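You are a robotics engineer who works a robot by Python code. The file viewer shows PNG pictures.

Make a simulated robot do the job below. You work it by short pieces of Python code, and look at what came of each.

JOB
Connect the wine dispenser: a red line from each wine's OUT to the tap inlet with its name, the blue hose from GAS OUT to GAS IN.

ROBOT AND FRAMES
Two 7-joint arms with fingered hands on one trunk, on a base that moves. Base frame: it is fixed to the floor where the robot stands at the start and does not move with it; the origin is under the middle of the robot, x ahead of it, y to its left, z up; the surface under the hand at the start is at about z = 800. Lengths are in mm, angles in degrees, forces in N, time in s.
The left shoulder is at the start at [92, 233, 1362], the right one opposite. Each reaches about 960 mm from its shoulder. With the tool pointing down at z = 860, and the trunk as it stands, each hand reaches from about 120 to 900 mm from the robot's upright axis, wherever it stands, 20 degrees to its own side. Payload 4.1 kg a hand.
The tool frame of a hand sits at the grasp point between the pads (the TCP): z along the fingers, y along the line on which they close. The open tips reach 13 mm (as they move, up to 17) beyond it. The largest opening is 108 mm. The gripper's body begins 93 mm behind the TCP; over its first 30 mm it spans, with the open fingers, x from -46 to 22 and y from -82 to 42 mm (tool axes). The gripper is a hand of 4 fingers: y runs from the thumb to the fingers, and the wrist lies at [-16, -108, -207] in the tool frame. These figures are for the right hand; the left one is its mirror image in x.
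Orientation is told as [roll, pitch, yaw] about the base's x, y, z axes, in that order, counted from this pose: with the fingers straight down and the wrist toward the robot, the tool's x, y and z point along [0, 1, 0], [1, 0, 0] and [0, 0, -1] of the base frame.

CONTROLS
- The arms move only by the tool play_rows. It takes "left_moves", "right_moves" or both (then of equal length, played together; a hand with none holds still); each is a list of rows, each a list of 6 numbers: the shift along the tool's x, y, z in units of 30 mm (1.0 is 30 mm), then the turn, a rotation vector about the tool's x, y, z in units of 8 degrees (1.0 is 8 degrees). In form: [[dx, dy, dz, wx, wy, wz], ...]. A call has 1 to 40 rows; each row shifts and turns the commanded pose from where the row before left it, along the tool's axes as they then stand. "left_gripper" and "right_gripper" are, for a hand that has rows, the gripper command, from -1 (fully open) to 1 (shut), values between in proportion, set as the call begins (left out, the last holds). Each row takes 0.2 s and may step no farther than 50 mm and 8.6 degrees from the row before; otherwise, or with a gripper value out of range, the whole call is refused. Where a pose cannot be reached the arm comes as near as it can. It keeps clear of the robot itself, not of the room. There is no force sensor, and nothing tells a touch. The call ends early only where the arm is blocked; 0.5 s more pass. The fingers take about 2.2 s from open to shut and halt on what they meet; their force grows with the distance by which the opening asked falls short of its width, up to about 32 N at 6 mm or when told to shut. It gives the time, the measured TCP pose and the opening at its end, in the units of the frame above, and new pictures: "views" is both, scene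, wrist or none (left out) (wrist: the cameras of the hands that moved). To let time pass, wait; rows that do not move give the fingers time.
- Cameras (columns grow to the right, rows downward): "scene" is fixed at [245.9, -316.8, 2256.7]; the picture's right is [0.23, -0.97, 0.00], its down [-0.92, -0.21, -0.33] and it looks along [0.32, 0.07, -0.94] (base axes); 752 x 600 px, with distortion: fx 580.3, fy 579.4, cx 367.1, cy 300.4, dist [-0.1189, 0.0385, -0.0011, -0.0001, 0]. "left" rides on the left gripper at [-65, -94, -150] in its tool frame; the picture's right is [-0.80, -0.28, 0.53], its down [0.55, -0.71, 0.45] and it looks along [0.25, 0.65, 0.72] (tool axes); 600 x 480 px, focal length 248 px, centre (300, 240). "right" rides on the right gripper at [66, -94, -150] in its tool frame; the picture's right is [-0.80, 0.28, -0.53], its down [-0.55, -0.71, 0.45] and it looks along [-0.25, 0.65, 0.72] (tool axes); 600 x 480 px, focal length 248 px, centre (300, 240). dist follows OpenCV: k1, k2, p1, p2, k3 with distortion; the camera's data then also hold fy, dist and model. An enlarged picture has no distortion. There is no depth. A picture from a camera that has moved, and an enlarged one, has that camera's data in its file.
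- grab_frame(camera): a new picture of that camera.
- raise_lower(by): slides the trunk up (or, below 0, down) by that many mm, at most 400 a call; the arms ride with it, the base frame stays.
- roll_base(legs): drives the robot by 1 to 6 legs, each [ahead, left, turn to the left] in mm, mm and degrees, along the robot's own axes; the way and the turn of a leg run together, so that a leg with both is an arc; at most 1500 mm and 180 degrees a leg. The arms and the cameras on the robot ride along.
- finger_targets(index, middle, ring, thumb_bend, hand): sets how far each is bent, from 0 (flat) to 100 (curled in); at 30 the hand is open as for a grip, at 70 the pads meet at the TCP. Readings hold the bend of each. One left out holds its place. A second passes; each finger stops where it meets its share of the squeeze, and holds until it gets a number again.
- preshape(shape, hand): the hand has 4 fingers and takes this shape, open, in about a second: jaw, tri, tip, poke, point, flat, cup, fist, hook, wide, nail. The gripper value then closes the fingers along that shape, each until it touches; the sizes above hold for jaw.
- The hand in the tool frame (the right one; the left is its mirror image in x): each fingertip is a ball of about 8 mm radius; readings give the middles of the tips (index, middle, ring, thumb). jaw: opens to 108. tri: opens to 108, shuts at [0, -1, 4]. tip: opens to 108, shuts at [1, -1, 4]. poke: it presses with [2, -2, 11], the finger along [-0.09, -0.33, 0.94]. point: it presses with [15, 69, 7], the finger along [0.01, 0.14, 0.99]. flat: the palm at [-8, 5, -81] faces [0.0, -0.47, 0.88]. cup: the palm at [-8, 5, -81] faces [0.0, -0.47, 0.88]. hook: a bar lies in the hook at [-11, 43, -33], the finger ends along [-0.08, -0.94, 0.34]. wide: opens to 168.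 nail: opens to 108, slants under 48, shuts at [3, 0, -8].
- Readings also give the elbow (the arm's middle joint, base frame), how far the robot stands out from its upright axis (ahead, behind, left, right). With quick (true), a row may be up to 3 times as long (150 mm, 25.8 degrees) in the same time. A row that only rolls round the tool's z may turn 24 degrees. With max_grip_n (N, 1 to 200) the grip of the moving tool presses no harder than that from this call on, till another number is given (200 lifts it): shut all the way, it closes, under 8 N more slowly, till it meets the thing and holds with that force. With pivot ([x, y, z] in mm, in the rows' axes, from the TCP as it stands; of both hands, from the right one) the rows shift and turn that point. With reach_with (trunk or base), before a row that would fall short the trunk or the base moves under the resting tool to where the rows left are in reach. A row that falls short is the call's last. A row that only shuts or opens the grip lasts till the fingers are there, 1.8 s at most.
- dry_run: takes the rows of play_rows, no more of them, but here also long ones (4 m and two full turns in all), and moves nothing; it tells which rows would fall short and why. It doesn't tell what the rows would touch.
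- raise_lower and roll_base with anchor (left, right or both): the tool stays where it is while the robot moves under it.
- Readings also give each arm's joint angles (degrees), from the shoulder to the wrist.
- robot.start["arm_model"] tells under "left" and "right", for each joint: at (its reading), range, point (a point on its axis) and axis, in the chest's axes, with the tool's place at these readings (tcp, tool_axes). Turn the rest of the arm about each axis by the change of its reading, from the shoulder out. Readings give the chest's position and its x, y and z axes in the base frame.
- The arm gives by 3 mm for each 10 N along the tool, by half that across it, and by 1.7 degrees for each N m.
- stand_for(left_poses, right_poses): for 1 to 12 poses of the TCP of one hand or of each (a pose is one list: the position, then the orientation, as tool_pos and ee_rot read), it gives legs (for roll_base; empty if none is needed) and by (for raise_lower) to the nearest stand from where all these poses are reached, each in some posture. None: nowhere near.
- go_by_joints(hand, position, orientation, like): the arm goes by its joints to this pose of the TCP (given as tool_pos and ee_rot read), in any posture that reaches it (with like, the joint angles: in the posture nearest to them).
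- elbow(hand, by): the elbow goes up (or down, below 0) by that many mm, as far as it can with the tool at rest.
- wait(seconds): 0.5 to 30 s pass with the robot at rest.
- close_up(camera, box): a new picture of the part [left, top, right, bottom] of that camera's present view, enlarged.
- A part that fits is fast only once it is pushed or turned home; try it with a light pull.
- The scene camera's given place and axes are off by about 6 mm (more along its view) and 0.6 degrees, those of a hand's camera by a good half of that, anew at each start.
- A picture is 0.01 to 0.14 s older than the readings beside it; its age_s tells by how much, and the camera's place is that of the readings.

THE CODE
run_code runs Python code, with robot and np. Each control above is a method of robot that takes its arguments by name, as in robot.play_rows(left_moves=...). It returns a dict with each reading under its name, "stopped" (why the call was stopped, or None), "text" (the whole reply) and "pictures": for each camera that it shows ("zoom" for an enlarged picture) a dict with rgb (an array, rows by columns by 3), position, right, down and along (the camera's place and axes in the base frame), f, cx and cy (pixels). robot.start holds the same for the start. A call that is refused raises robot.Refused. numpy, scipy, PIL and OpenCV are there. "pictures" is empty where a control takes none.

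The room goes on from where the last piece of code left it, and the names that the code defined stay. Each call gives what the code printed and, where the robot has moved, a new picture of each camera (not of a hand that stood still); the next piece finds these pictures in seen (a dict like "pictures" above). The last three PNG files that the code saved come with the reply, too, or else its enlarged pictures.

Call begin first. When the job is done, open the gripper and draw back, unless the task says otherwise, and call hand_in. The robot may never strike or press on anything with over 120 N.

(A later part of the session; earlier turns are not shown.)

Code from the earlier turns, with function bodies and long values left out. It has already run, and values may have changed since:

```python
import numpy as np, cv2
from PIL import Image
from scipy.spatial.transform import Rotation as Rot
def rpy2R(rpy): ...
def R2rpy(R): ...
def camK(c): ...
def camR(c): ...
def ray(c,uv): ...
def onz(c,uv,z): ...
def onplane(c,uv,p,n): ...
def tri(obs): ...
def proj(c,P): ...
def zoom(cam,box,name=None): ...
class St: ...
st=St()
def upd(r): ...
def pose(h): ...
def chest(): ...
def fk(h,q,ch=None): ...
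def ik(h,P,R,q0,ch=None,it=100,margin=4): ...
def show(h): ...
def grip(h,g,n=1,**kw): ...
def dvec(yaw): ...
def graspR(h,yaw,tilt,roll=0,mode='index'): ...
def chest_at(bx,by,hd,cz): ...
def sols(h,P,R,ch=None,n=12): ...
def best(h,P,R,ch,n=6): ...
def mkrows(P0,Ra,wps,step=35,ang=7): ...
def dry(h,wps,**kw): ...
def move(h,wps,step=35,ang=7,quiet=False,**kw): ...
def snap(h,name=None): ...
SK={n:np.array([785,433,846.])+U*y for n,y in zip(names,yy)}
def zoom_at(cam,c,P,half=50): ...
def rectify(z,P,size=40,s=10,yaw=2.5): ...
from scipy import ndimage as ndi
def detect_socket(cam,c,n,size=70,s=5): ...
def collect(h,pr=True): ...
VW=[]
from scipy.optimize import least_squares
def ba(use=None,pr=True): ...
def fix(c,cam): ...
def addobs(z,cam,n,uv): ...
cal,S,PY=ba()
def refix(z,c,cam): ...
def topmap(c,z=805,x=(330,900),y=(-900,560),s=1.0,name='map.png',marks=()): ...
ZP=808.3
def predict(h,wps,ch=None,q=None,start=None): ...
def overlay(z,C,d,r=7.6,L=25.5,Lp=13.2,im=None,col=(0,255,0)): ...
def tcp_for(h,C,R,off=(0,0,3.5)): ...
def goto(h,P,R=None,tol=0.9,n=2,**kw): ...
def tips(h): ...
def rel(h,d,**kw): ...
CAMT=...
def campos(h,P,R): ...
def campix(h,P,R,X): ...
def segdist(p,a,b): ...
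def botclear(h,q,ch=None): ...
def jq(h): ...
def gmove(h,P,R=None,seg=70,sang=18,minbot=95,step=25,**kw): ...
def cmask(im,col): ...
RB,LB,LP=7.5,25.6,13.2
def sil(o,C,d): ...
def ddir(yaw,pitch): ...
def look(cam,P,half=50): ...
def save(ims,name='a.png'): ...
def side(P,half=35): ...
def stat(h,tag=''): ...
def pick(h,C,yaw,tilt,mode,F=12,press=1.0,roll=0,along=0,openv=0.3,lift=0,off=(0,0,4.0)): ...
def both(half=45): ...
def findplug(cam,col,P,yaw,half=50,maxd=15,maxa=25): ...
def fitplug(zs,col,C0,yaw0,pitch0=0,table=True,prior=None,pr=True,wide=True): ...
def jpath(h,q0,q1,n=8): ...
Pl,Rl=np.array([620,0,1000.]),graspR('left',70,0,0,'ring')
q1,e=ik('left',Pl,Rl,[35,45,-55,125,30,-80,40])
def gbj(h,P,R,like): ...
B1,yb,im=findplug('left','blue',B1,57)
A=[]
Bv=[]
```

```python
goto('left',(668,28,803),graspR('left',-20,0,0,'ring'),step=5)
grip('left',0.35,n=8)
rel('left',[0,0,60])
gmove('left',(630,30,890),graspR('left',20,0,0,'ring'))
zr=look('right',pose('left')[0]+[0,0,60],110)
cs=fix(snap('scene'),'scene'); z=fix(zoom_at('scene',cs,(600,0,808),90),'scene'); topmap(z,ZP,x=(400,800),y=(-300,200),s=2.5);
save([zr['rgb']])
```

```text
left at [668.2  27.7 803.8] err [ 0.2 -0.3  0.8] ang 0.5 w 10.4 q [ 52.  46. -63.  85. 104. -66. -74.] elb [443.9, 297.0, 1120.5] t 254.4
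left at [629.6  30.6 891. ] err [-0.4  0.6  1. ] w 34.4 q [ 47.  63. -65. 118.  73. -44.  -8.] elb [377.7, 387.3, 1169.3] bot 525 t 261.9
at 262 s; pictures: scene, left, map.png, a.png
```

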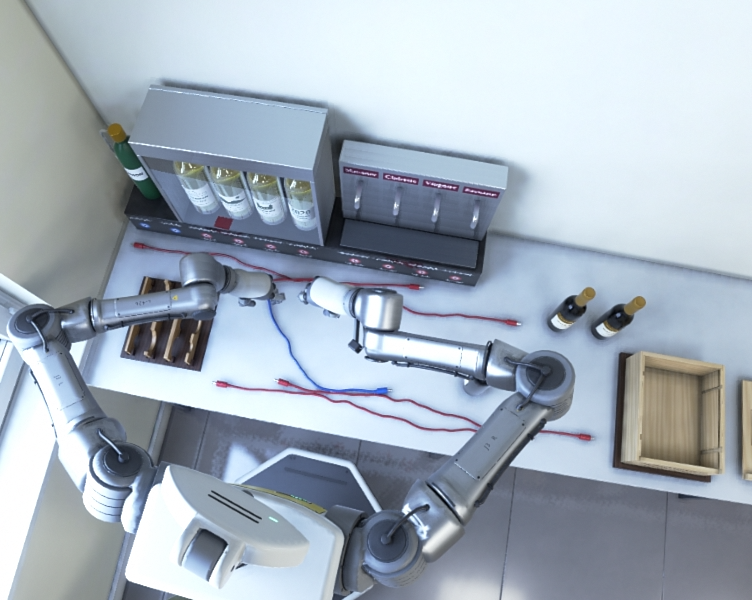

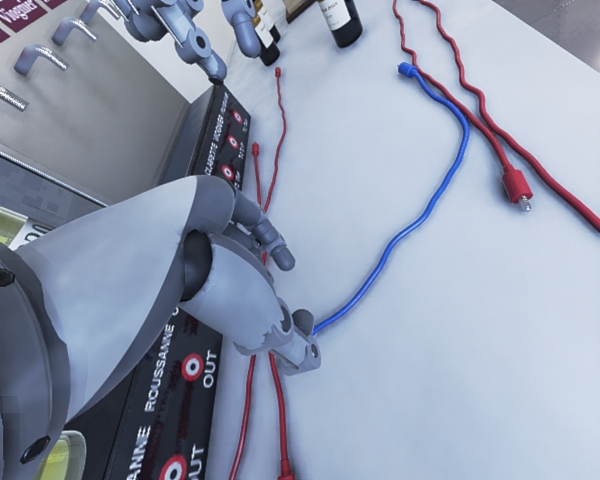

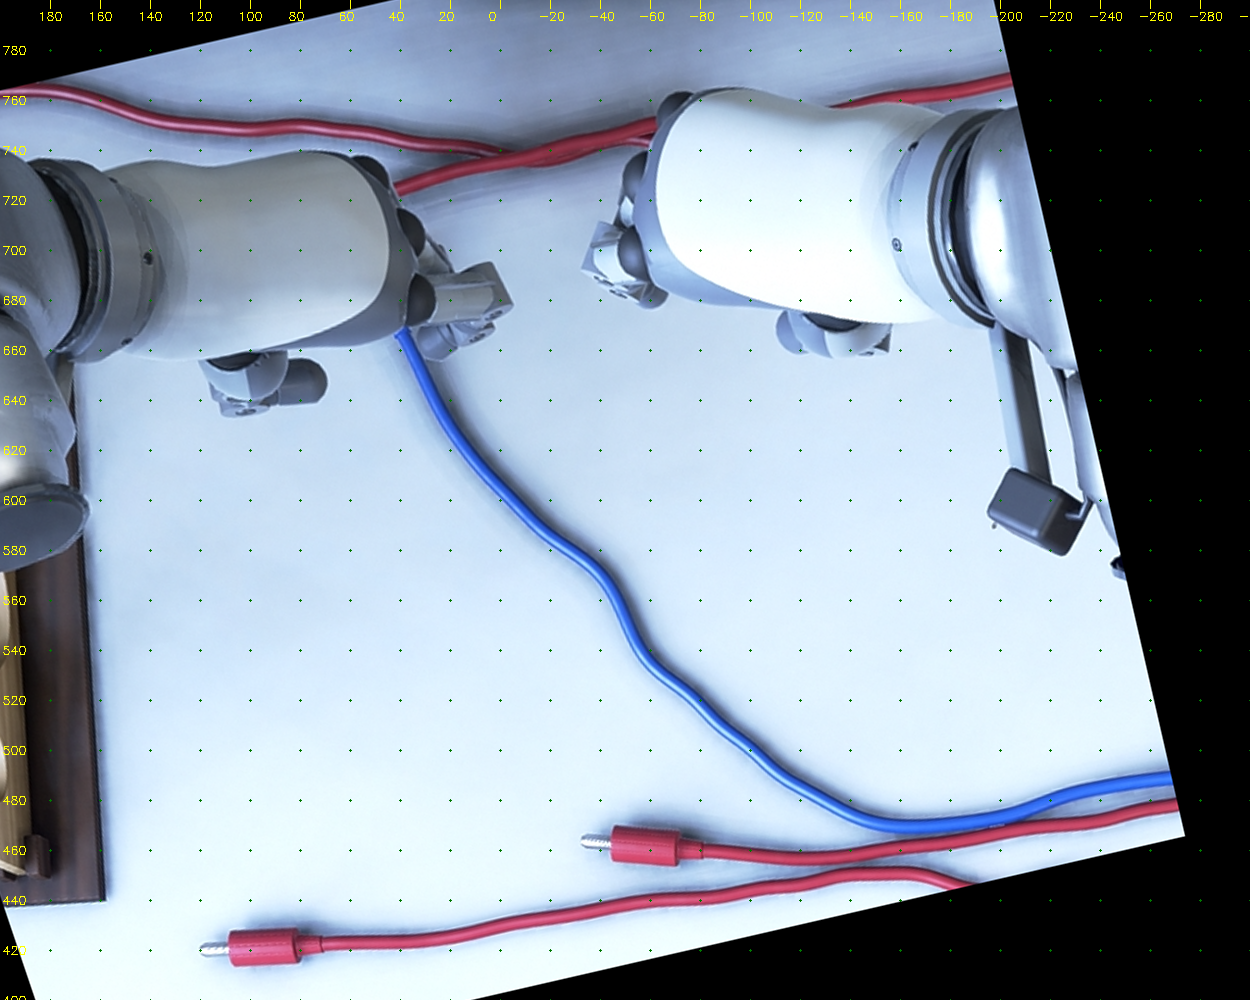

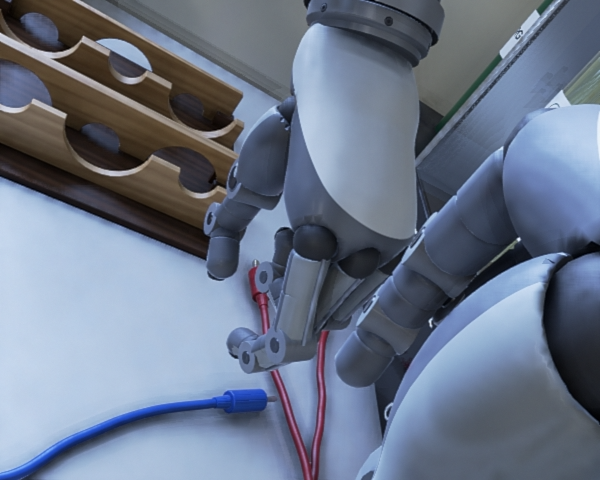

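```python
gmove('right',(600,-380,1200),rpy2R([5,-5,70]))
gmove('left',(620,60,950),graspR('left',60,0,0,'ring'))
upd(robot.elbow(hand='left',by=-150)); print(st.r['left_elbow'])
gmove('left',(630,80,930),graspR('left',-70,0))
gmove('left',(620,90,860),graspR('left',-30,10))
for tilt in (15,20,25,30):
    R=graspR('left',-30,tilt); P=tcp_for('left',(620,90,809),R,(0,0,-8.5))
    goto('left',P+[0,0,12],R)
    out=[]
    for i in range(7):
        rel('left',[0,0,-2]); out.append((round(pose('left')[0][2]-P[2],1),st.r['left_bend'][1:3]))
        if i>=2 and out[-3][0]-out[-1][0]<1.5: break
    print(tilt,out)
    rel('left',[0,0,15])
```

```text
right at [ 600.6 -381.3 1198.3] err [ 0.6 -1.3 -1.7] w 35.5 q [102.  89. -87. 121. 134. -50. -26.] elb [308.5, -710.6, 1424.3] bot 203 t 267.0
left at [621.5  60.6 949.7] err [ 1.5  0.6 -0.3] w 34.4 q [ 37.  65. -54. 132.  41. -61.  46.] elb [336.4, 408.3, 1147.7] bot 554 t 270.2
[304.1, 332.5, 1009.1]
left at [630.3  80.  929.1] err [ 0.3  0.  -0.9] w 34.4 q [  21.   28.  -32.  126.    4. -107.   60.] elb [307.9, 247.4, 955.1] bot 498 t 275.1
left at [621.1  89.1 860. ] err [ 1.1 -0.9  0. ] w 34.4 q [  13.   16.  -31.  114.  -18. -109.   90.] elb [260.8, 175.4, 906.5] bot 488 t 277.7
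left at [621.7  89.9 814.1] err [-0.2  1.   1.3] ang 0.7 w 34.4 q [  8.  17. -32. 111. -20. -98.  96.] elb [224.3, 181.5, 900.3] t 279.5
15 [(np.float64(10.3), [93.0, 95.0]), (np.float64(7.3), [93.0, 95.0]), (np.float64(6.3), [93.0, 95.0]), (np.float64(4.4), [93.0, 95.0]), (np.float64(2.3), [93.0, 95.0]), (np.float64(0.8), [93.0, 95.0]), (np.float64(0.5), [93.0, 95.0])]
left at [623.8  88.1 814.8] err [ 1.3 -0.4  1.8] ang 0.2 w 34.9 q [  6.  17. -32. 112. -21. -92.  99.] elb [206.3, 187.0, 899.5] t 285.6
20 [(np.float64(10.1), [93.0, 95.0]), (np.float64(8.9), [93.0, 95.0]), (np.float64(6.7), [93.0, 95.0]), (np.float64(4.9), [93.0, 95.0]), (np.float64(3.1), [93.0, 95.0]), (np.float64(0.3), [93.0, 95.0]), (np.float64(-0.0), [93.0, 95.0])]
left at [623.5  88.9 811.4] err [ 0.4  0.7 -1.9] ang 0.2 w 34.5 q [  3.  18. -32. 113. -23. -87. 102.] elb [191.9, 193.4, 899.7] t 291.8
25 [(np.float64(8.3), [93.0, 95.0]), (np.float64(7.0), [93.0, 95.0]), (np.float64(5.5), [93.0, 95.0]), (np.float64(3.1), [93.0, 95.0]), (np.float64(1.7), [93.0, 95.0]), (np.float64(1.3), [93.0, 95.0]), (np.float64(-0.4), [93.0, 95.0])]
left at [623.7  88.3 814.2] err [0.  0.4 0.6] ang 0.4 w 33.9 q [  1.  18. -31. 113. -24. -81. 105.] elb [177.0, 198.9, 896.3] t 297.4
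30 [(np.float64(9.5), [93.0, 95.0]), (np.float64(7.7), [93.0, 95.0]), (np.float64(5.2), [93.0, 95.0]), (np.float64(3.6), [93.0, 95.0]), (np.float64(0.4), [93.0, 95.0]), (np.float64(0.1), [93.0, 95.0]), (np.float64(-0.1), [93.0, 95.0])]
at 302 s; pictures: scene, right, left
```

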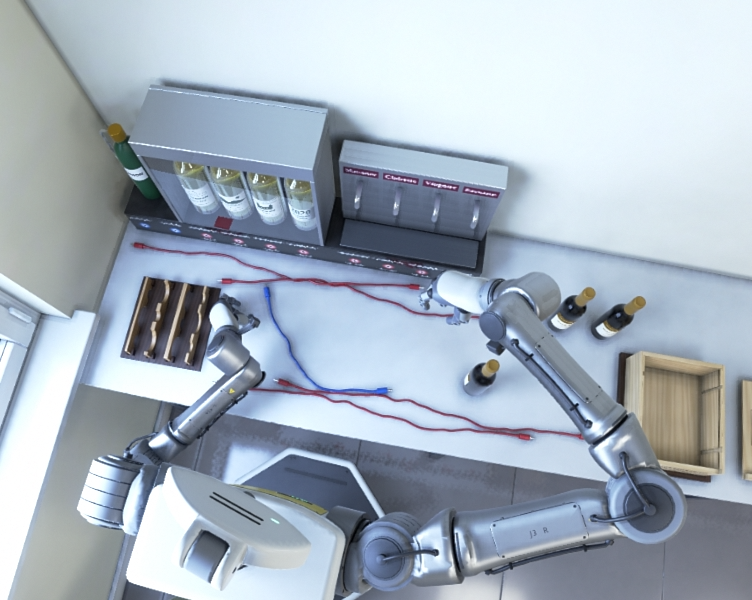

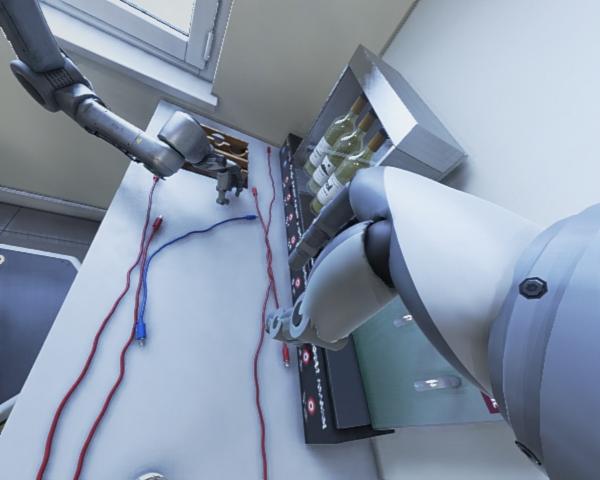

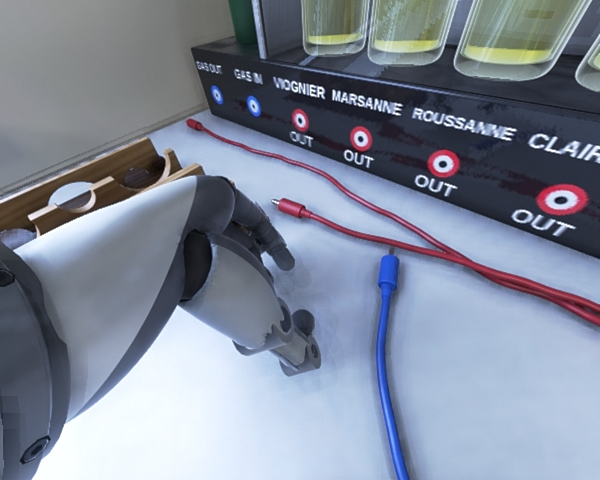

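```python
cL=collect('left')
B1,yb,im=findplug('left','blue',(683,45,ZP),15)
print('rack rib',tri([(fix(cL,'left'),(174,150)),(fix(VW[0],'left'),(256,394))]))
TI=28
wps=[((640,60,880),graspR('left',-10,TI)),(B1+[0,0,30],graspR('left',yb,TI)),((690,120,900),graspR('left',15,TI)),((720,300,900),graspR('left',15,TI)),((750,426,845),graspR('left',2.5,TI))]
predict('left',wps); print(dry('left',wps))
save([im])
```

```text
left [('gasout', [-0.3, 7.2, -4.0], np.float64(28.3)), ('gasin', [-0.2, 5.4, -3.4], np.float64(28.3)), ('Vout', [-0.2, 4.1, -2.7], np.float64(27.9)), ('Mout', [-0.1, 3.1, -2.1], np.float64(27.8)), ('Rout', [-0.1, 2.4, -1.4], np.float64(27.9)), ('Cout', [-0.1, 2.0, -0.8], np.float64(27.7))]
fit [688.8  49.2 808.3] yaw 25.1 pitch 0.0 inl 0.94
rack rib (array([646.3, 259.9, 865.5]), [8.7, 8.7])
  pred [640.  60. 880.] e 0.000 q [  12.    6.  -30.  110.  -35. -106.  110.] elb [253. 111. 894.] wr [ 511.  -27. 1055.]
  pred [688.8  49.2 838.3] e 0.000 q [  26.  -11.  -14.   75.  -49. -110.  136.] elb [323.  -5. 934.] wr [ 634.  -96. 1013.]
  pred [690. 120. 900.] e 0.000 q [  24.   -3.  -13.   92.  -45. -110.  116.] elb [321.  51. 922.] wr [ 610.  -13. 1075.]
  pred [720. 300. 900.] e 0.000 q [ 24.  12.  -0.  89. -32. -99. 109.] elb [337. 153. 934.] wr [ 640.  167. 1075.]
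  pred [750. 426. 845.] e 0.000 q [ 22.  23.   4.  76. -17. -75. 101.] elb [324. 233. 953.] wr [ 643.  313. 1020.]
every row is in reach
left fingertips at the last pose, as now bent (base frame): [[746.0, 451.0, 854.0], [717.0, 420.0, 887.0], [698.0, 415.0, 887.0], [746.0, 399.0, 854.0]]
at 302 s; pictures: scene, a.png
```

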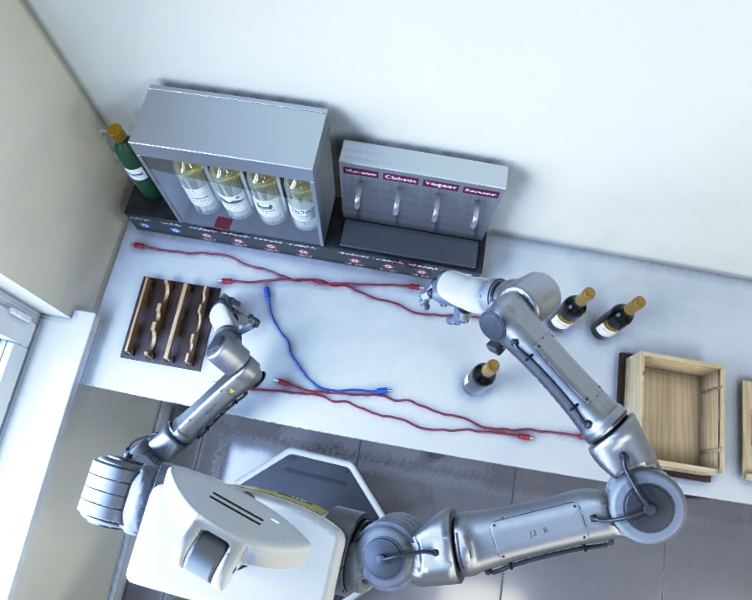

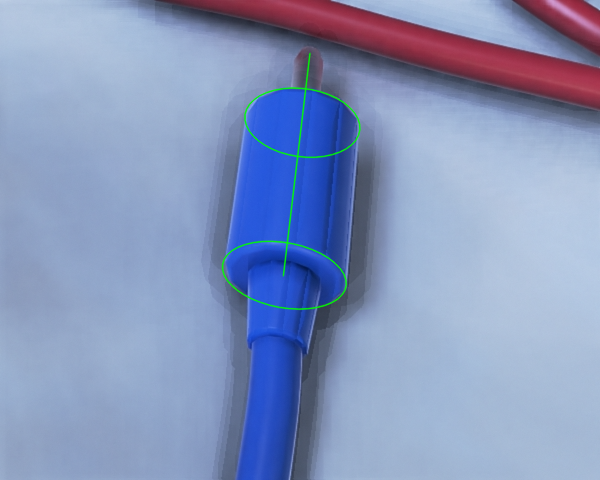

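```python
gmove('left',(630,70,860),graspR('left',-25,TI))
upd(robot.elbow(hand='left',by=70)); print(jq('left'),st.r['left_elbow'])
gmove('left',(665,45,850),graspR('left',yb,TI))
B1,yb,im=findplug('left','blue',B1,yb,maxd=5,maxa=8)
NOFF=(-1,0,-8.5)
ok=pick('left',B1,yb,TI,'index',F=8,press=1.5,lift=0,off=NOFF,along=-2.5)
z0=look('left',pose('left')[0],40)
rel('left',[0,0,15],n=3); stat('left')
z=look('left',pose('left')[0],40)
save([im,z0['rgb'],z['rgb']])
```

```text
left at [628.9  70.2 859.6] err [-1.1  0.2 -0.4] w 34.2 q [  7.  14. -32. 116. -26. -95. 103.] elb [213.6, 165.0, 893.8] bot 486 t 303.1
[  18.7   35.2  -52.4  119.9  -10.  -102.3  130.5] [289.3, 282.6, 962.0]
GUARD left seg 2 3 bot 428 elb [288.  84. 907.] e 0.00012260018374563318
fit [688.4  49.4 808.3] yaw 25.6 pitch 0.0 inl 0.94
GUARD left seg 1 2 bot 429 elb [301.  95. 912.] e 8.577474889334649e-05
 t 306.2 pos [640.8  62.1 871.9] w 34.2 idx [-1.5 25.6 -7.1] mid [ 10.1  -3.9 -51.9] thb [  0.6 -25.5  -9.6] bend [64.0, 93.0, 95.0, 29.0]
at 306 s; pictures: scene, left, a.png
```

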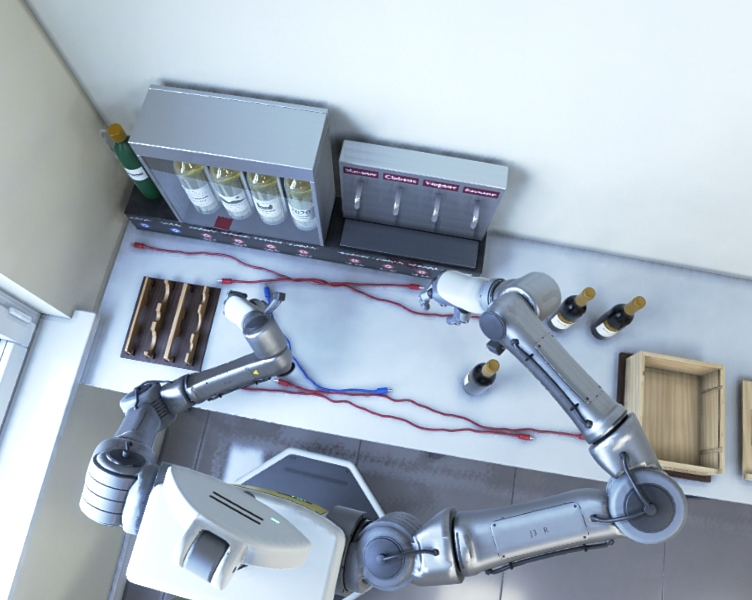

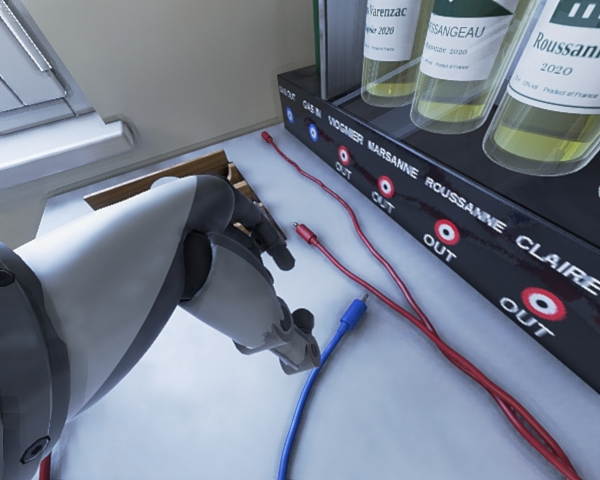

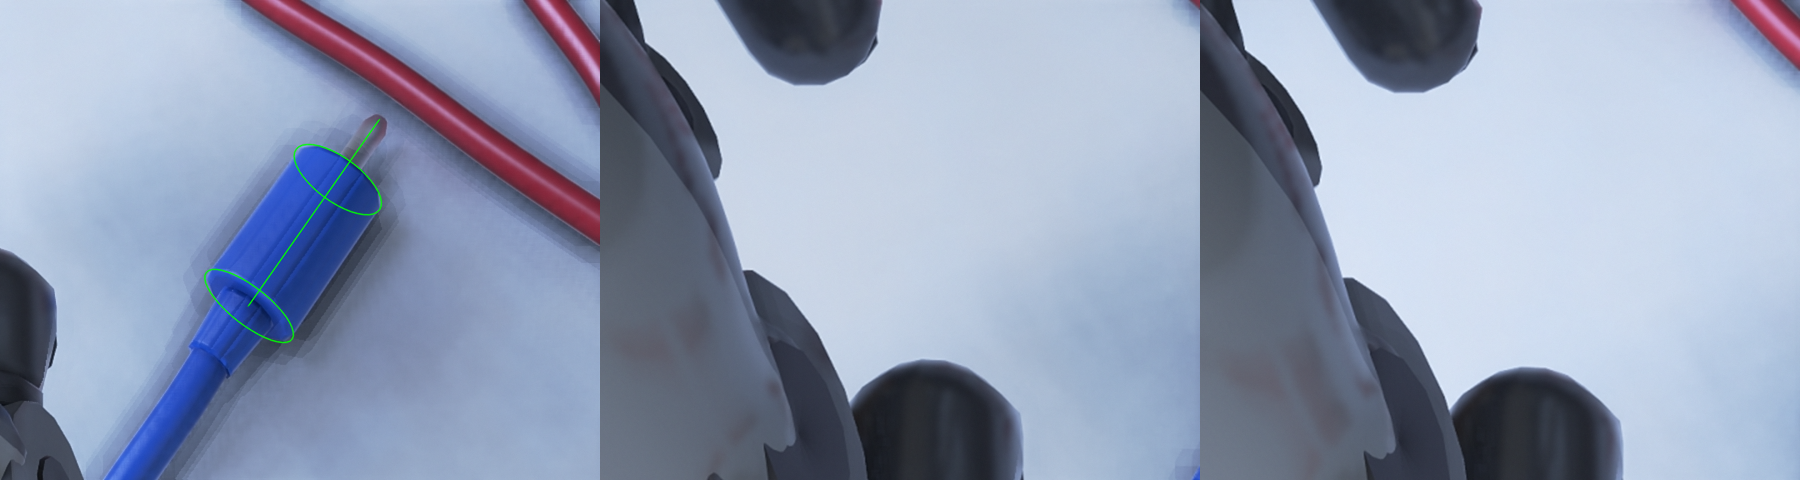

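```python
def elbow_bad(h,q,ch=None):
    p,r,pts,_=fk(h,q,ch); el=pts[3]
    if el[1]>(455 if el[0]<440 else 425): return 'wall'
    for t in np.linspace(0,1,8):
        x=el+(pts[5]-el)*t
        if x[0]>300 and x[2]<890: return 'counter'
        if 390<x[0]<720 and 120<x[1]<440 and x[2]<940: return 'rack'
    return None
def gmove(h,P,R=None,seg=70,sang=18,minbot=95,step=25,**kw):
    P0,Ra=pose(h);P=np.array(P,float);R=Ra if R is None else R; rv=Rot.from_matrix(Ra.T@R).as_rotvec()
    n=int(max(np.linalg.norm(P-P0)/seg,np.degrees(np.linalg.norm(rv))/sang))+1
    for i in range(1,n+1):
        Pi=P0+(P-P0)*i/n;Ri=Ra@Rot.from_rotvec(rv*i/n).as_matrix()
        qn,e=ik(h,Pi,Ri,jq(h),margin=1); bc=botclear(h,qn); eb=elbow_bad(h,qn)
        if (bc<minbot and bc<botclear(h,jq(h))) or eb or e>0.02:
            raise RuntimeError('GUARD %s seg %d/%d bot %d %s elb %s e %.3f q %s'%(h,i,n,bc,eb,fk(h,qn)[2][3].round(),e,qn.round()))
        r=move(h,[(Pi,Ri)],step=step,quiet=True,**kw)
        if r['stopped']: raise RuntimeError('stopped')
    print(h,'at',pose(h)[0],'err',pose(h)[0]-P,'w',st.r[h+'_grip_width'],'q',jq(h).round(),'elb',st.r[h+'_elbow'],'bot',round(botclear(h,jq(h))),'t',st.r['t'])
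    return True
upd(robot.raise_lower(by=70,anchor='left')); show('left'); print(st.r['left_elbow'],st.r['chest position'])
gmove('left',(665,45,850),graspR('left',yb,TI))
B1,yb,im=findplug('left','blue',B1,yb,maxd=5,maxa=8)
ok=pick('left',B1,yb,TI,'index',F=8,press=1.5,lift=0,off=NOFF,along=-2.5)
z0=look('left',pose('left')[0],40)
rel('left',[0,0,15],n=3); stat('left')
z=look('left',pose('left')[0],40)
save([im,z0['rgb'],z['rgb']])
```

```text
left pos [642.0, 61.2, 871.4] rot [-28.0, -0.4, 81.8] w 34.2 q [17.7, 23.0, -50.0, 104.1, -17.2, -106.2, 139.0] stopped None
[281.1, 213.0, 994.2] [74.9, -150.0, 1330.3]
left at [664.   44.8 848.4] err [-1.  -0.2 -1.6] w 34.2 q [  23.    1.  -34.   77.  -28. -116.  154.] elb [316.4, 66.5, 992.6] bot 401 t 309.9
fit [687.4  48.8 808.3] yaw 26.0 pitch 0.0 inl 0.79
left at [688.5  50.2 835.1] err [ 0.6  1.2 -0.9] w 34.2 q [  26.    0.  -32.   70.  -26. -112.  155.] elb [335.4, 58.6, 999.5] bot 406 t 310.8
left at [688.8  50.4 806.4] err [ 0.9  1.4 -0.6] ang 0.2 w 34.2 q [  26.   -1.  -32.   64.  -26. -108.  158.] elb [334.3, 55.6, 1000.2] t 313.0
closed t 316.3 pos [689.4  48.1 800.2] w 12.5 idx [-3.  11.6 -8.6] mid [  9.   -4.3 -61.2] thb [ -2.  -13.8  -9.6] bend [72.0, 100.0, 100.0, 30.0]
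 t 317.2 pos [688.8  48.8 814.1] w 12.0 idx [-2.3 12.7 -8. ] mid [  8.8  -2.9 -61.3] thb [ -1.1 -14.1  -8.4] bend [72.0, 99.0, 100.0, 30.0]
at 317 s; pictures: scene, right, left, a.png
```

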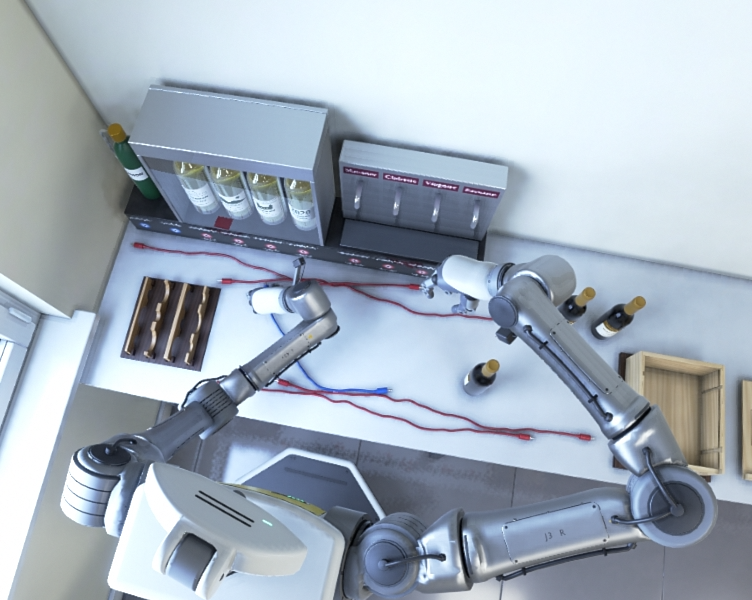

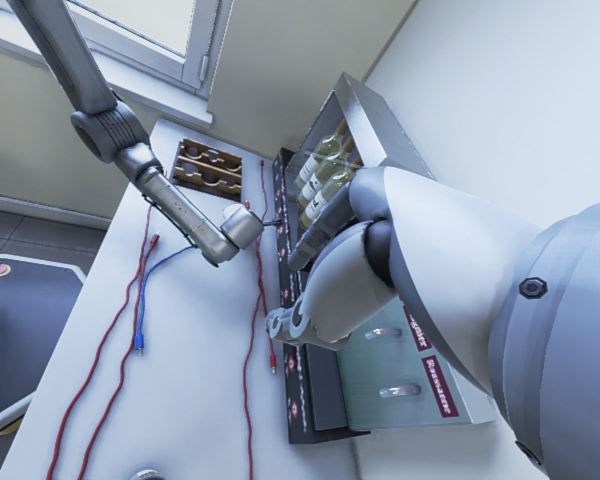

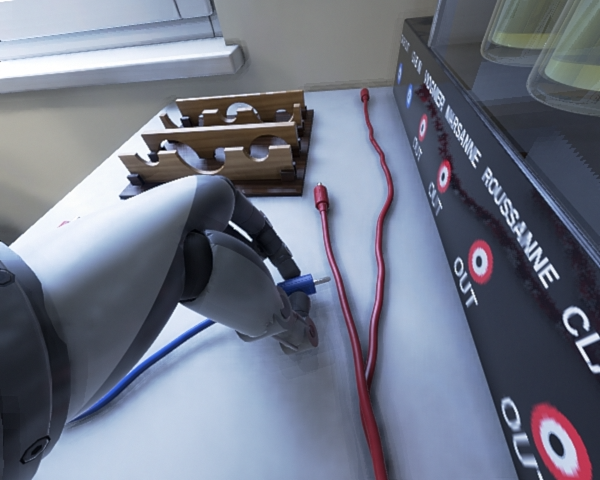

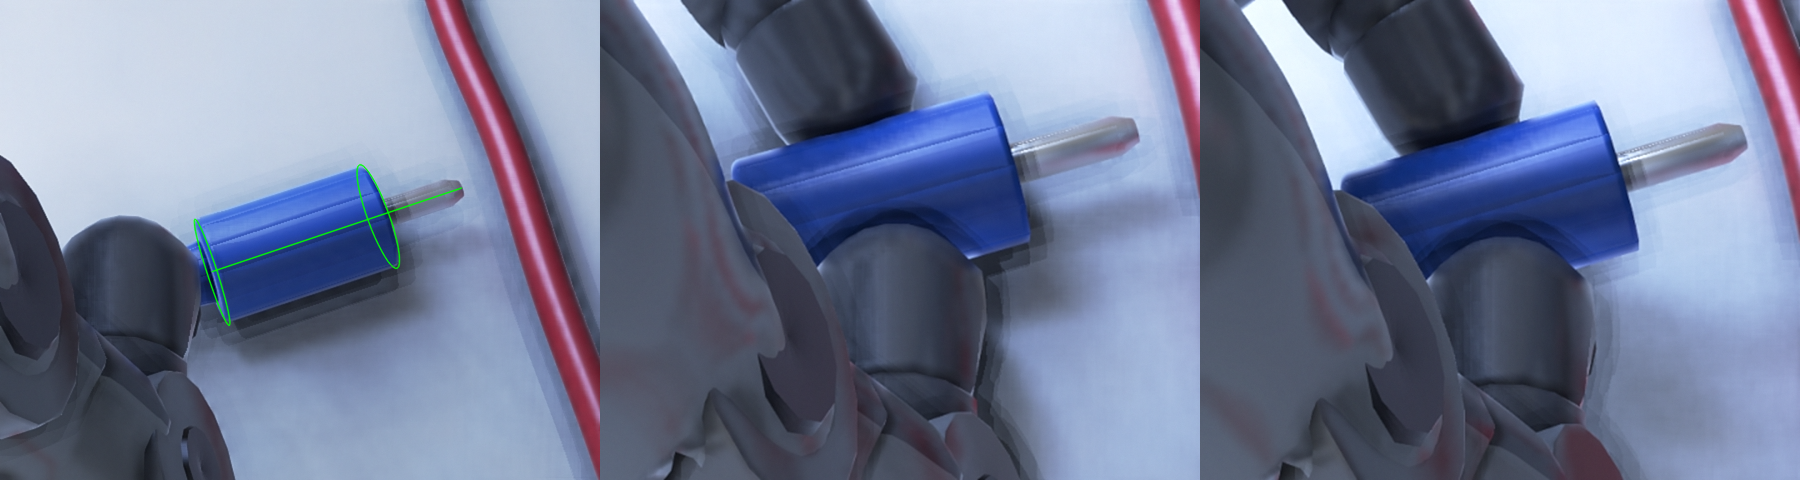

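```python
NP=dvec(PY)
def pdist(X): return float(np.dot(SK['Mout']-np.array(X),NP))
def camclear(h,P,R): return pdist(np.array(P)+R@CAMT[h][0])-20
def held(h):
    t=np.array(st.r[h+'_fingertips']); return t[0,1]-t[3,1]
for P,yaw in [((705,70,850),25),((725,150,855),25),((728,230,858),22),((728,310,858),18)]:
    R=graspR('left',yaw,TI); print('camclear',round(camclear('left',P,R)))
    assert camclear('left',P,R)>10
    gmove('left',P,R,step=15); print(held('left'))
    assert held('left')>21
z=look('left',pose('left')[0],40); save([z['rgb']])
```

```text
camclear 56
left at [705.3  70.2 851.1] err [0.3 0.2 1.1] w 12.0 q [  28.    2.  -31.   71.  -25. -111.  152.] elb [344.5, 73.4, 1006.6] bot 432 t 318.5
26.799999999999997
camclear 32
left at [725.8 151.  854.8] err [ 0.8  1.  -0.2] w 10.3 q [  28.    9.  -27.   72.  -22. -107.  148.] elb [352.2, 121.1, 1011.3] bot 515 t 320.5
26.299999999999997
camclear 31
left at [725.6 231.2 858.6] err [-2.4  1.2  0.6] w 11.8 q [  25.   17.  -25.   76.  -19. -101.  141.] elb [337.8, 177.5, 1010.6] bot 595 t 322.7
27.0
camclear 34
left at [729.6 308.6 857.8] err [ 1.6 -1.4 -0.2] w 11.4 q [ 22.  24. -21.  77. -14. -94. 136.] elb [319.9, 226.6, 1017.5] bot 676 t 324.9
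24.8
at 325 s; pictures: scene, left, a.png
```

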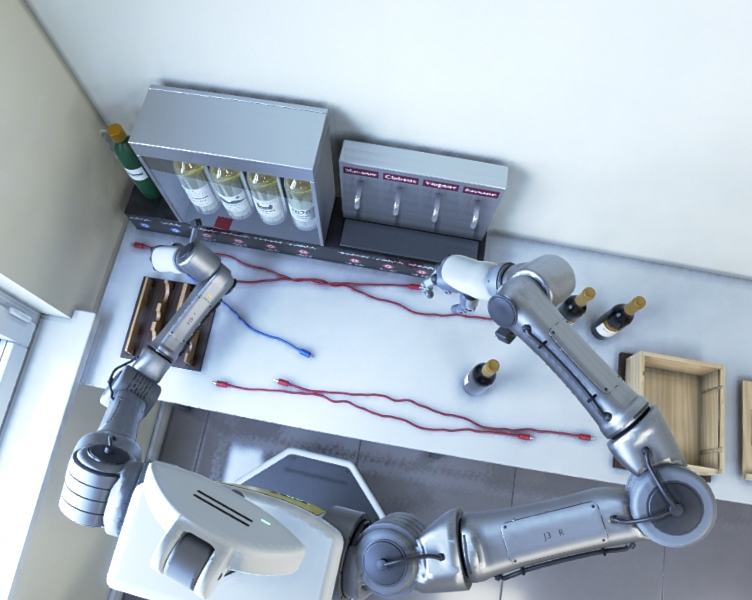

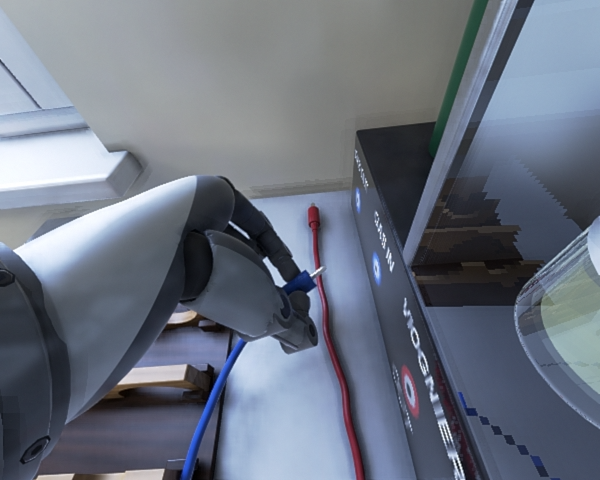

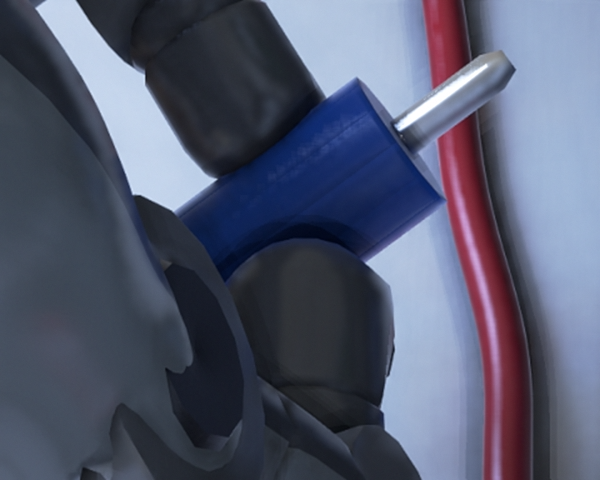

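```python
def pinch_center(h):
    P,R=pose(h); t=np.array(st.r[h+'_fingertips']); return P+R@((t[0]+t[3])/2)
def inhand(h,col,zs,yaw0,pitch0=0,s0=2.5,wide=True,wy=1/1.5):
    P,R=pose(h); pc=pinch_center(h)
    def prior(C,d):
        e=pc-C; e=e-d*(e@d); return R.T@e*np.array([wy/2,wy,wy/2])*0.5
    C,y,p=fitplug(zs,col,pc+ddir(yaw0,pitch0)*s0,yaw0,pitch0,table=False,prior=prior,wide=wide)
    d=ddir(y,p); print('  in tool: C',R.T@(C-P),'d',np.round(R.T@d,2).tolist(),'pinch s',round(float((pc-C)@d),1),'tip',C+d*(LB/2+LP))
    return C,d
C,d=inhand('left','blue',[z],25,15)
zs_=look('scene',C,62)
save([overlay(z,C,d),cv2.resize(overlay(zs_,C,d),(602,480))])
```

```text
fit [727.7 325.1 837.5] yaw 29.4 pitch 14.5 inl 0.46
  in tool: C [ 6.5 16.4 19.5] d [-0.96, 0.19, 0.22] pinch s -1.0 tip [749.7 337.5 844. ]
at 325 s; pictures: a.png
```

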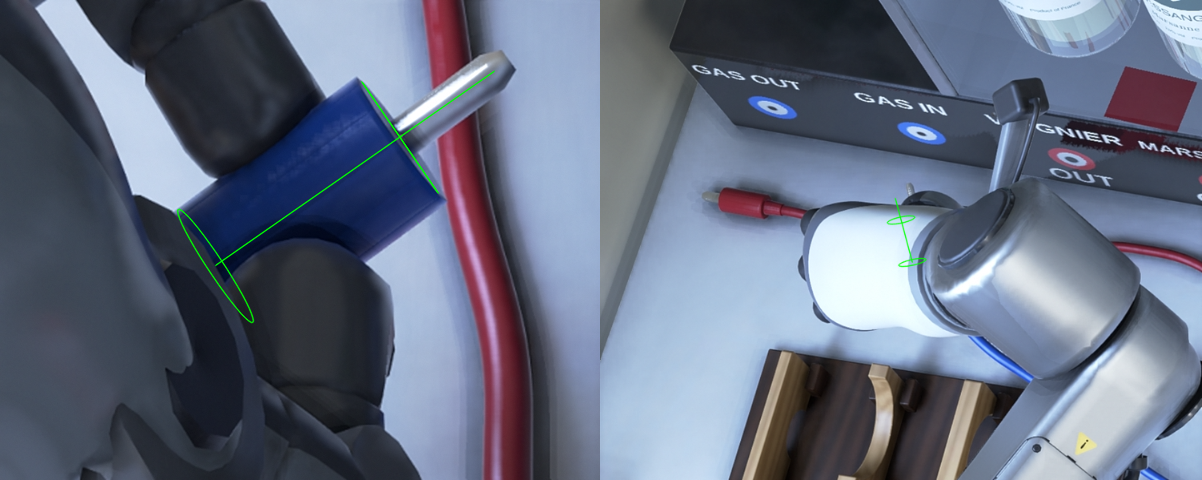

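```python
def sil2(o,C,d):
    v=o-C;a=v@d;e1=v-a*d;rho=np.linalg.norm(e1);e1/=rho;e2=np.cross(d,e1);ph=np.arccos(RB/rho)
    pts=[]
    for s in np.linspace(-5,LB/2-1.2,14):
        for sg in(1,-1): pts.append(C+d*s+RB*(np.cos(ph)*e1+sg*np.sin(ph)*e2))
    far=a>LB/2
    for t in np.radians([-70,-60,-50,-40,-30,30,40,50,60,70]):
        pts.append(C+d*(LB/2-0.1)+(RB-0.2)*((-1 if far else 1)*np.cos(t)*e1+np.sin(t)*e2))
    return np.array(pts)
def inhand(h,col,z,tipobs=(),yaw0=None,pitch0=0,s0=2.5,extra=(),pr=True,sy=0.7):
    P,R=pose(h); pc=pinch_center(h); tw=tips(h)[1]
    if yaw0 is None:
        v=R[:,2]; yaw0=np.degrees(np.arctan2(v[1],v[0]))
    zs=[z]+list(extra); sd=[]
    for zz in zs:
        m=cmask(zz['rgb'],col); sd.append(ndi.distance_transform_edt(~m)-ndi.distance_transform_edt(m))
    ut=proj(z,tw[3])[0]; sc=np.dot(tw[3]-z['position'],z['along'])/z['f']
    def res(x,fs,w=None):
        C=x[:3];d=ddir(x[3],x[4]);r=[]
        for i,(zz,s) in enumerate(zip(zs,sd)):
            uv=proj(zz,sil2(zz['position'],C,d))-.5; k=np.dot(C-zz['position'],zz['along'])/zz['f']
            e=ndi.map_coordinates(s,[uv[:,1],uv[:,0]],order=1,mode='nearest')*k
            if i==0:
                if w is None: return (np.linalg.norm(uv-ut,axis=1)*sc>12)*1.
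                e=e*w
            r+=list(np.sign(e)*fs*np.sqrt(np.log1p((e/fs)**2))/0.4)
        T=C+d*(LB/2+LP)
        for zz,uv in tipobs:
            k=np.dot(T-zz['position'],zz['along'])/zz['f']; r+=list((proj(zz,T)[0]-uv)*k/0.25)
        e=pc-C; e=e-d*(e@d); r+=list(R.T@e/np.array([2.5,sy,2.5]))
        r+=[(x[3]-yaw0)/15,(x[4]-pitch0)/25]
        return np.array(r)
    bestr=None
    for s in (s0,s0+3,s0-3):
      for dp in (0,15):
        x=np.r_[pc+ddir(yaw0,pitch0+dp)*s,yaw0,pitch0+dp]
        for fs in(2,0.6,0.25):
            w=res(x,fs); so=least_squares(lambda dx:res(x+dx,fs,w),np.zeros(5),jac='3-point',max_nfev=20); x=x+so.x
        if bestr is None or so.cost<bestr[0]: bestr=(so.cost,x,so)
    x=bestr[1];C=x[:3];d=ddir(x[3],x[4]); dt=R.T@d
    if pr: print('inhand cost %.1f yaw %.1f pitch %.1f'%(bestr[0],x[3],x[4]),'C_tool',R.T@(C-P),'reltilt %.1f relyaw %.1f'%(np.degrees(np.arctan2(dt[2],abs(dt[0]))),np.degrees(np.arcsin(dt[1]))),'pinch s %.1f'%((pc-C)@d),'tip',C+d*(LB/2+LP))
    return C,d
C,d=inhand('left','blue',z); im1=overlay(z,C,d)
C,d=inhand('left','blue',z,tipobs=[(z,(508,61)),(zs_,(311*752/602,184*599/480))])
save([im1,overlay(z,C,d),cv2.resize(overlay(zs_,C,d),(602,480))])
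```

```text
inhand cost 6.9 yaw 31.8 pitch 15.8 C_tool [-2.  -0.3 -3.9] reltilt 11.4 relyaw 13.2 pinch s -0.7 tip [750.9 321.5 869.2]
inhand cost 11.9 yaw 28.7 pitch 19.2 C_tool [-1.6 -0.4 -4. ] reltilt 8.1 relyaw 10.1 pinch s 0.0 tip [750.8 319.9 870.6]
at 325 s; pictures: a.png
```

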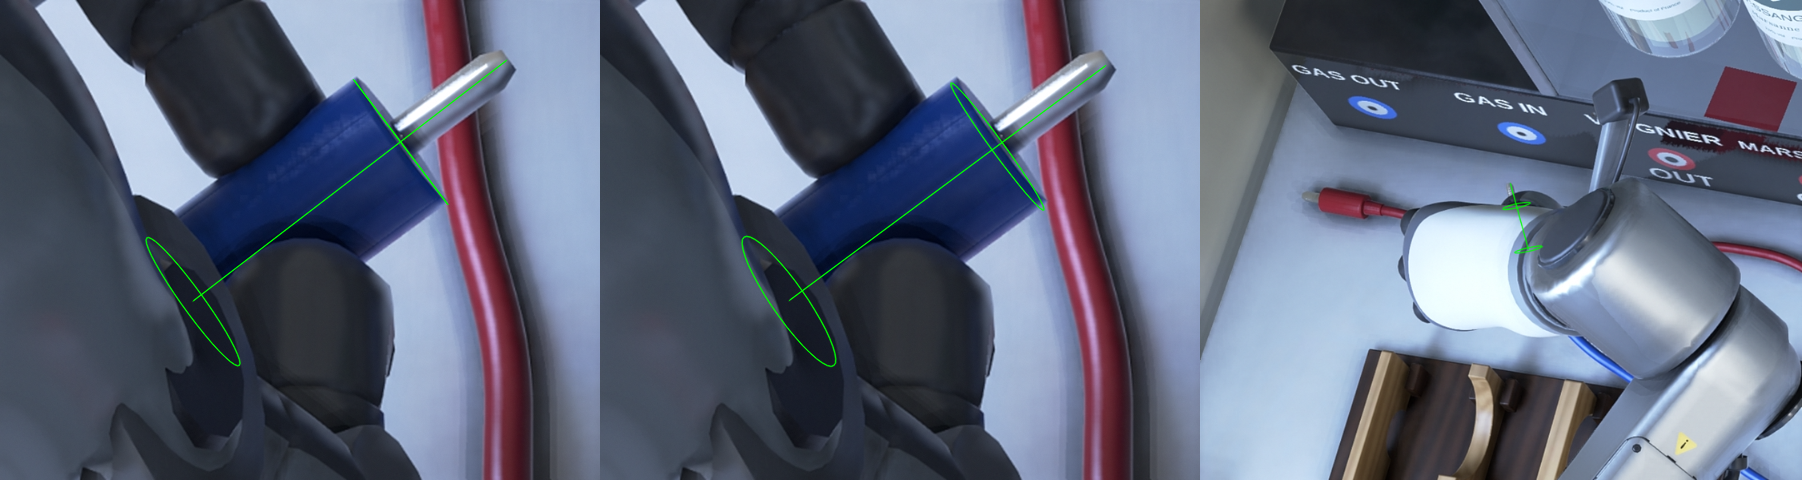

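```python
cN=fix(snap('left'),'left'); cLf=fix(cL,'left'); v0=fix(VW[0],'left'); v2=fix(VW[2],'left'); v6=fix(VW[6],'left')
p,e=tri([(cN,(404,252)),(cLf,(262,58)),(v0,(378,275))]); print('cab left corner',p,e,pdist(p))
p,e=tri([(cN,(356,132)),(cLf,(191,47)),(v0,(307,186))]); print('plinth top-left corner',p,e,pdist(p))
p,e=tri([(v6,(422,222)),(v2,(480,255))]); print('cab right corner',p,e,pdist(p))
for uv in [(250,197),(300,194),(350,191)]: print('wall base',onz(cN,uv,800.7))
print('argon',tri([(cLf,(240,40)),(v0,(376,200))]))
zz=zoom('left',[330,90,490,290]); save([zz['rgb']])
```

```text
cab left corner [793.5 301.7 905.4] [2.9, 0.5, 2.7] 1.0516506509667642
plinth top-left corner [786.9 460.6 902.9] [1.9, 1.0, 1.4] 0.7073291363842417
cab right corner [841.4 -78.5 866.5] [8.8, 8.8] -30.214165296885195
wall base [648.4 496.3 800.7]
wall base [721.1 495.6 800.7]
wall base [791.  494.9 800.7]
argon (array([840.7, 394.3, 910. ]), [7.7, 7.7])
at 325 s; pictures: a.png
```

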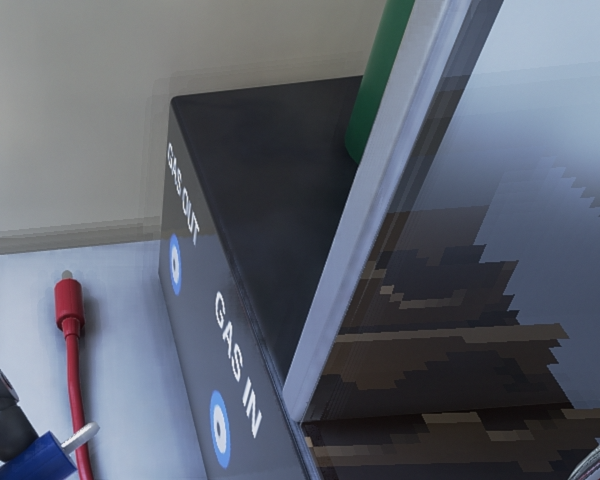

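```python
def rot_between(a,b):
    v=np.cross(a,b); s=np.linalg.norm(v)
    return np.eye(3) if s<1e-9 else Rot.from_rotvec(v/s*np.arctan2(s,a@b)).as_matrix()
def aim(h,C,d,S,gap,pitch=0,yaw=0,roll=0,frac=1.0):
    P,R=pose(h); Ra=rot_between(d,ddir(PY+yaw,pitch)); Ra=Rot.from_rotvec(Rot.from_matrix(Ra).as_rotvec()*frac).as_matrix()
    Ra=Rot.from_rotvec(NP*np.radians(roll)).as_matrix()@Ra
    T=C+d*(LB/2+LP); return (S-NP*gap)-Ra@(T-P),Ra@R
def handinfo(h,P,R):
    sx=-1 if h=='left' else 1
    pts={'cam':CAMT[h][0],'pip':[sx*6,46,-14],'mcp':[sx*9,35,-68],'wrist':[-sx*16,-108,-207]}
    print('  tilt %.1f'%np.degrees(np.arcsin(R[:,2]@NP)),'yaw %.1f'%np.degrees(np.arcsin(-R[:,1]@NP*sx*-1)),'roll %.1f'%np.degrees(np.arcsin(R[2,1])),{k:((P+R@np.array(v)).round().tolist(),round(pdist(P+R@np.array(v)))) for k,v in pts.items()})
Pn,Rn=aim('left',C,d,SK['gasout'],18,pitch=6,yaw=6); handinfo('left',Pn,Rn); print(Pn)
gmove('left',(735,375,850),graspR('left',8,22),step=12)
assert held('left')>21
gmove('left',Pn,Rn,step=12); stat('left')
z=look('left',pose('left')[0]+NP*15,45); C,d=inhand('left','blue',z,yaw0=8,pitch0=6,s0=0)
zs_=look('scene',C,62)
save([overlay(z,C,d),cv2.resize(overlay(zs_,C,d),(602,480))])
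```

```text
tilt 14.0 yaw -3.9 roll 1.8 {'cam': ([770.0, 324.0, 992.0], 24), 'pip': ([749.0, 469.0, 851.0], 39), 'mcp': ([738.0, 457.0, 903.0], 50), 'wrist': ([677.0, 311.0, 1028.0], 117)}
[745.  423.6 834.1]
left at [733.6 378.1 849.7] err [-1.4  3.1 -0.3] w 11.3 q [ 22.  32. -20.  74.  -6. -84. 123.] elb [316.1, 272.5, 1042.4] bot 755 t 326.6
left at [745.6 421.2 835.3] err [ 0.6 -2.4  1.2] w 11.3 q [ 26.  36. -24.  64.   2. -76. 111.] elb [340.9, 291.2, 1067.1] bot 777 t 328.9
 t 328.9 pos [745.6 421.2 835.3] w 11.3 idx [-3.3 12.4 -9.1] mid [  8.7  -2.6 -59. ] thb [ -1.5 -13.9  -8.2] bend [72.0, 98.0, 99.0, 30.0]
inhand cost 9.4 yaw 14.0 pitch 2.3 C_tool [-2.4 -1.1 -2.2] reltilt 12.0 relyaw 15.3 pinch s -1.2 tip [772.6 426.2 839. ]
at 331 s; pictures: scene, left, a.png
```

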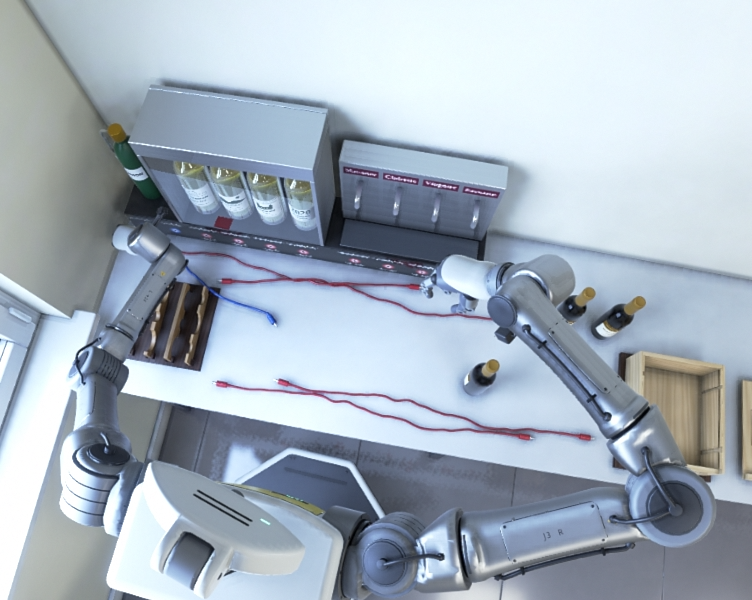

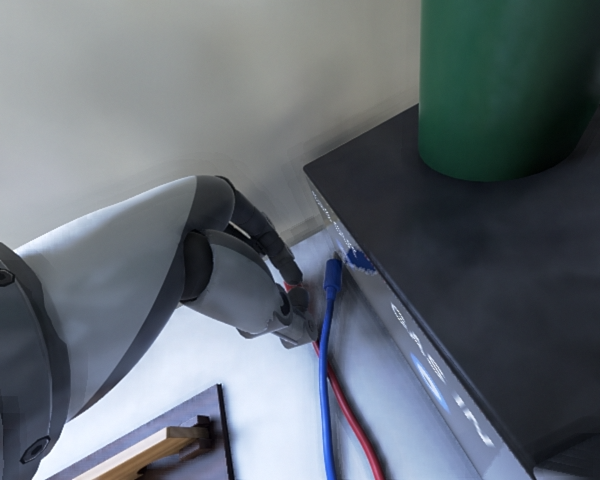

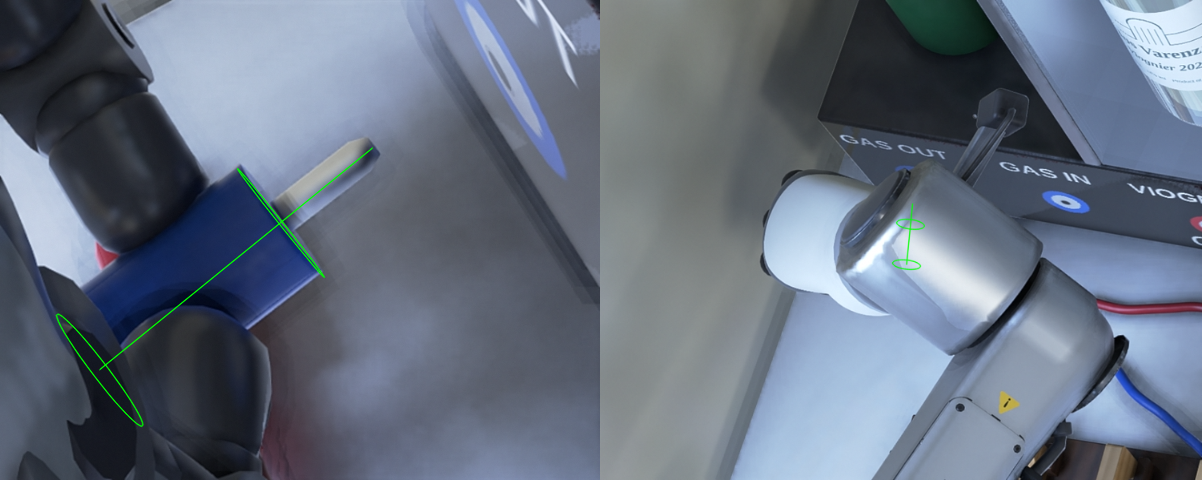

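```python
rel('left',[-25,-20,40]); grip('left',0.3,n=6)
gmove('left',(690,300,930),graspR('left',-10,20))
gmove('left',(600,60,950),graspR('left',-70,10))
gmove('left',(520,-60,1000),graspR('left',-90,0))
def scenemap(x=(380,860),y=(-700,520),s=1.2,name='map.png'):
    cs=fix(snap('scene'),'scene'); uv=proj(cs,[(a,b,ZP) for a in x for b in y]); lo=uv.min(0)-3;hi=uv.max(0)+3
    z=fix(zoom('scene',[max(0,lo[0]),max(0,lo[1]),min(752,hi[0]),min(600,hi[1])]),'scene'); topmap(z,ZP-3,x=x,y=y,s=s,name=name); return z
z=scenemap(x=(400,860),y=(-200,520),s=1.8)
```

```text
left at [687.7 300.2 930.1] err [-2.3  0.2  0.1] w 37.6 q [ 15.  37. -21. 103.  -1. -95. 110.] elb [272.1, 304.3, 1037.9] bot 721 t 337.0
left at [600.3  59.3 948.5] err [ 0.3 -0.7 -1.5] w 37.6 q [ 16.  40. -43. 129.   6. -90.  80.] elb [267.5, 314.0, 1045.2] bot 508 t 341.4
left at [518.5 -59.7 998.5] err [-1.5  0.3 -1.5] w 37.6 q [  27.   30.  -60.  140.    4. -112.   73.] elb [340.9, 241.9, 1037.0] bot 423 t 345.3
at 345 s; pictures: scene, left, map.png
```

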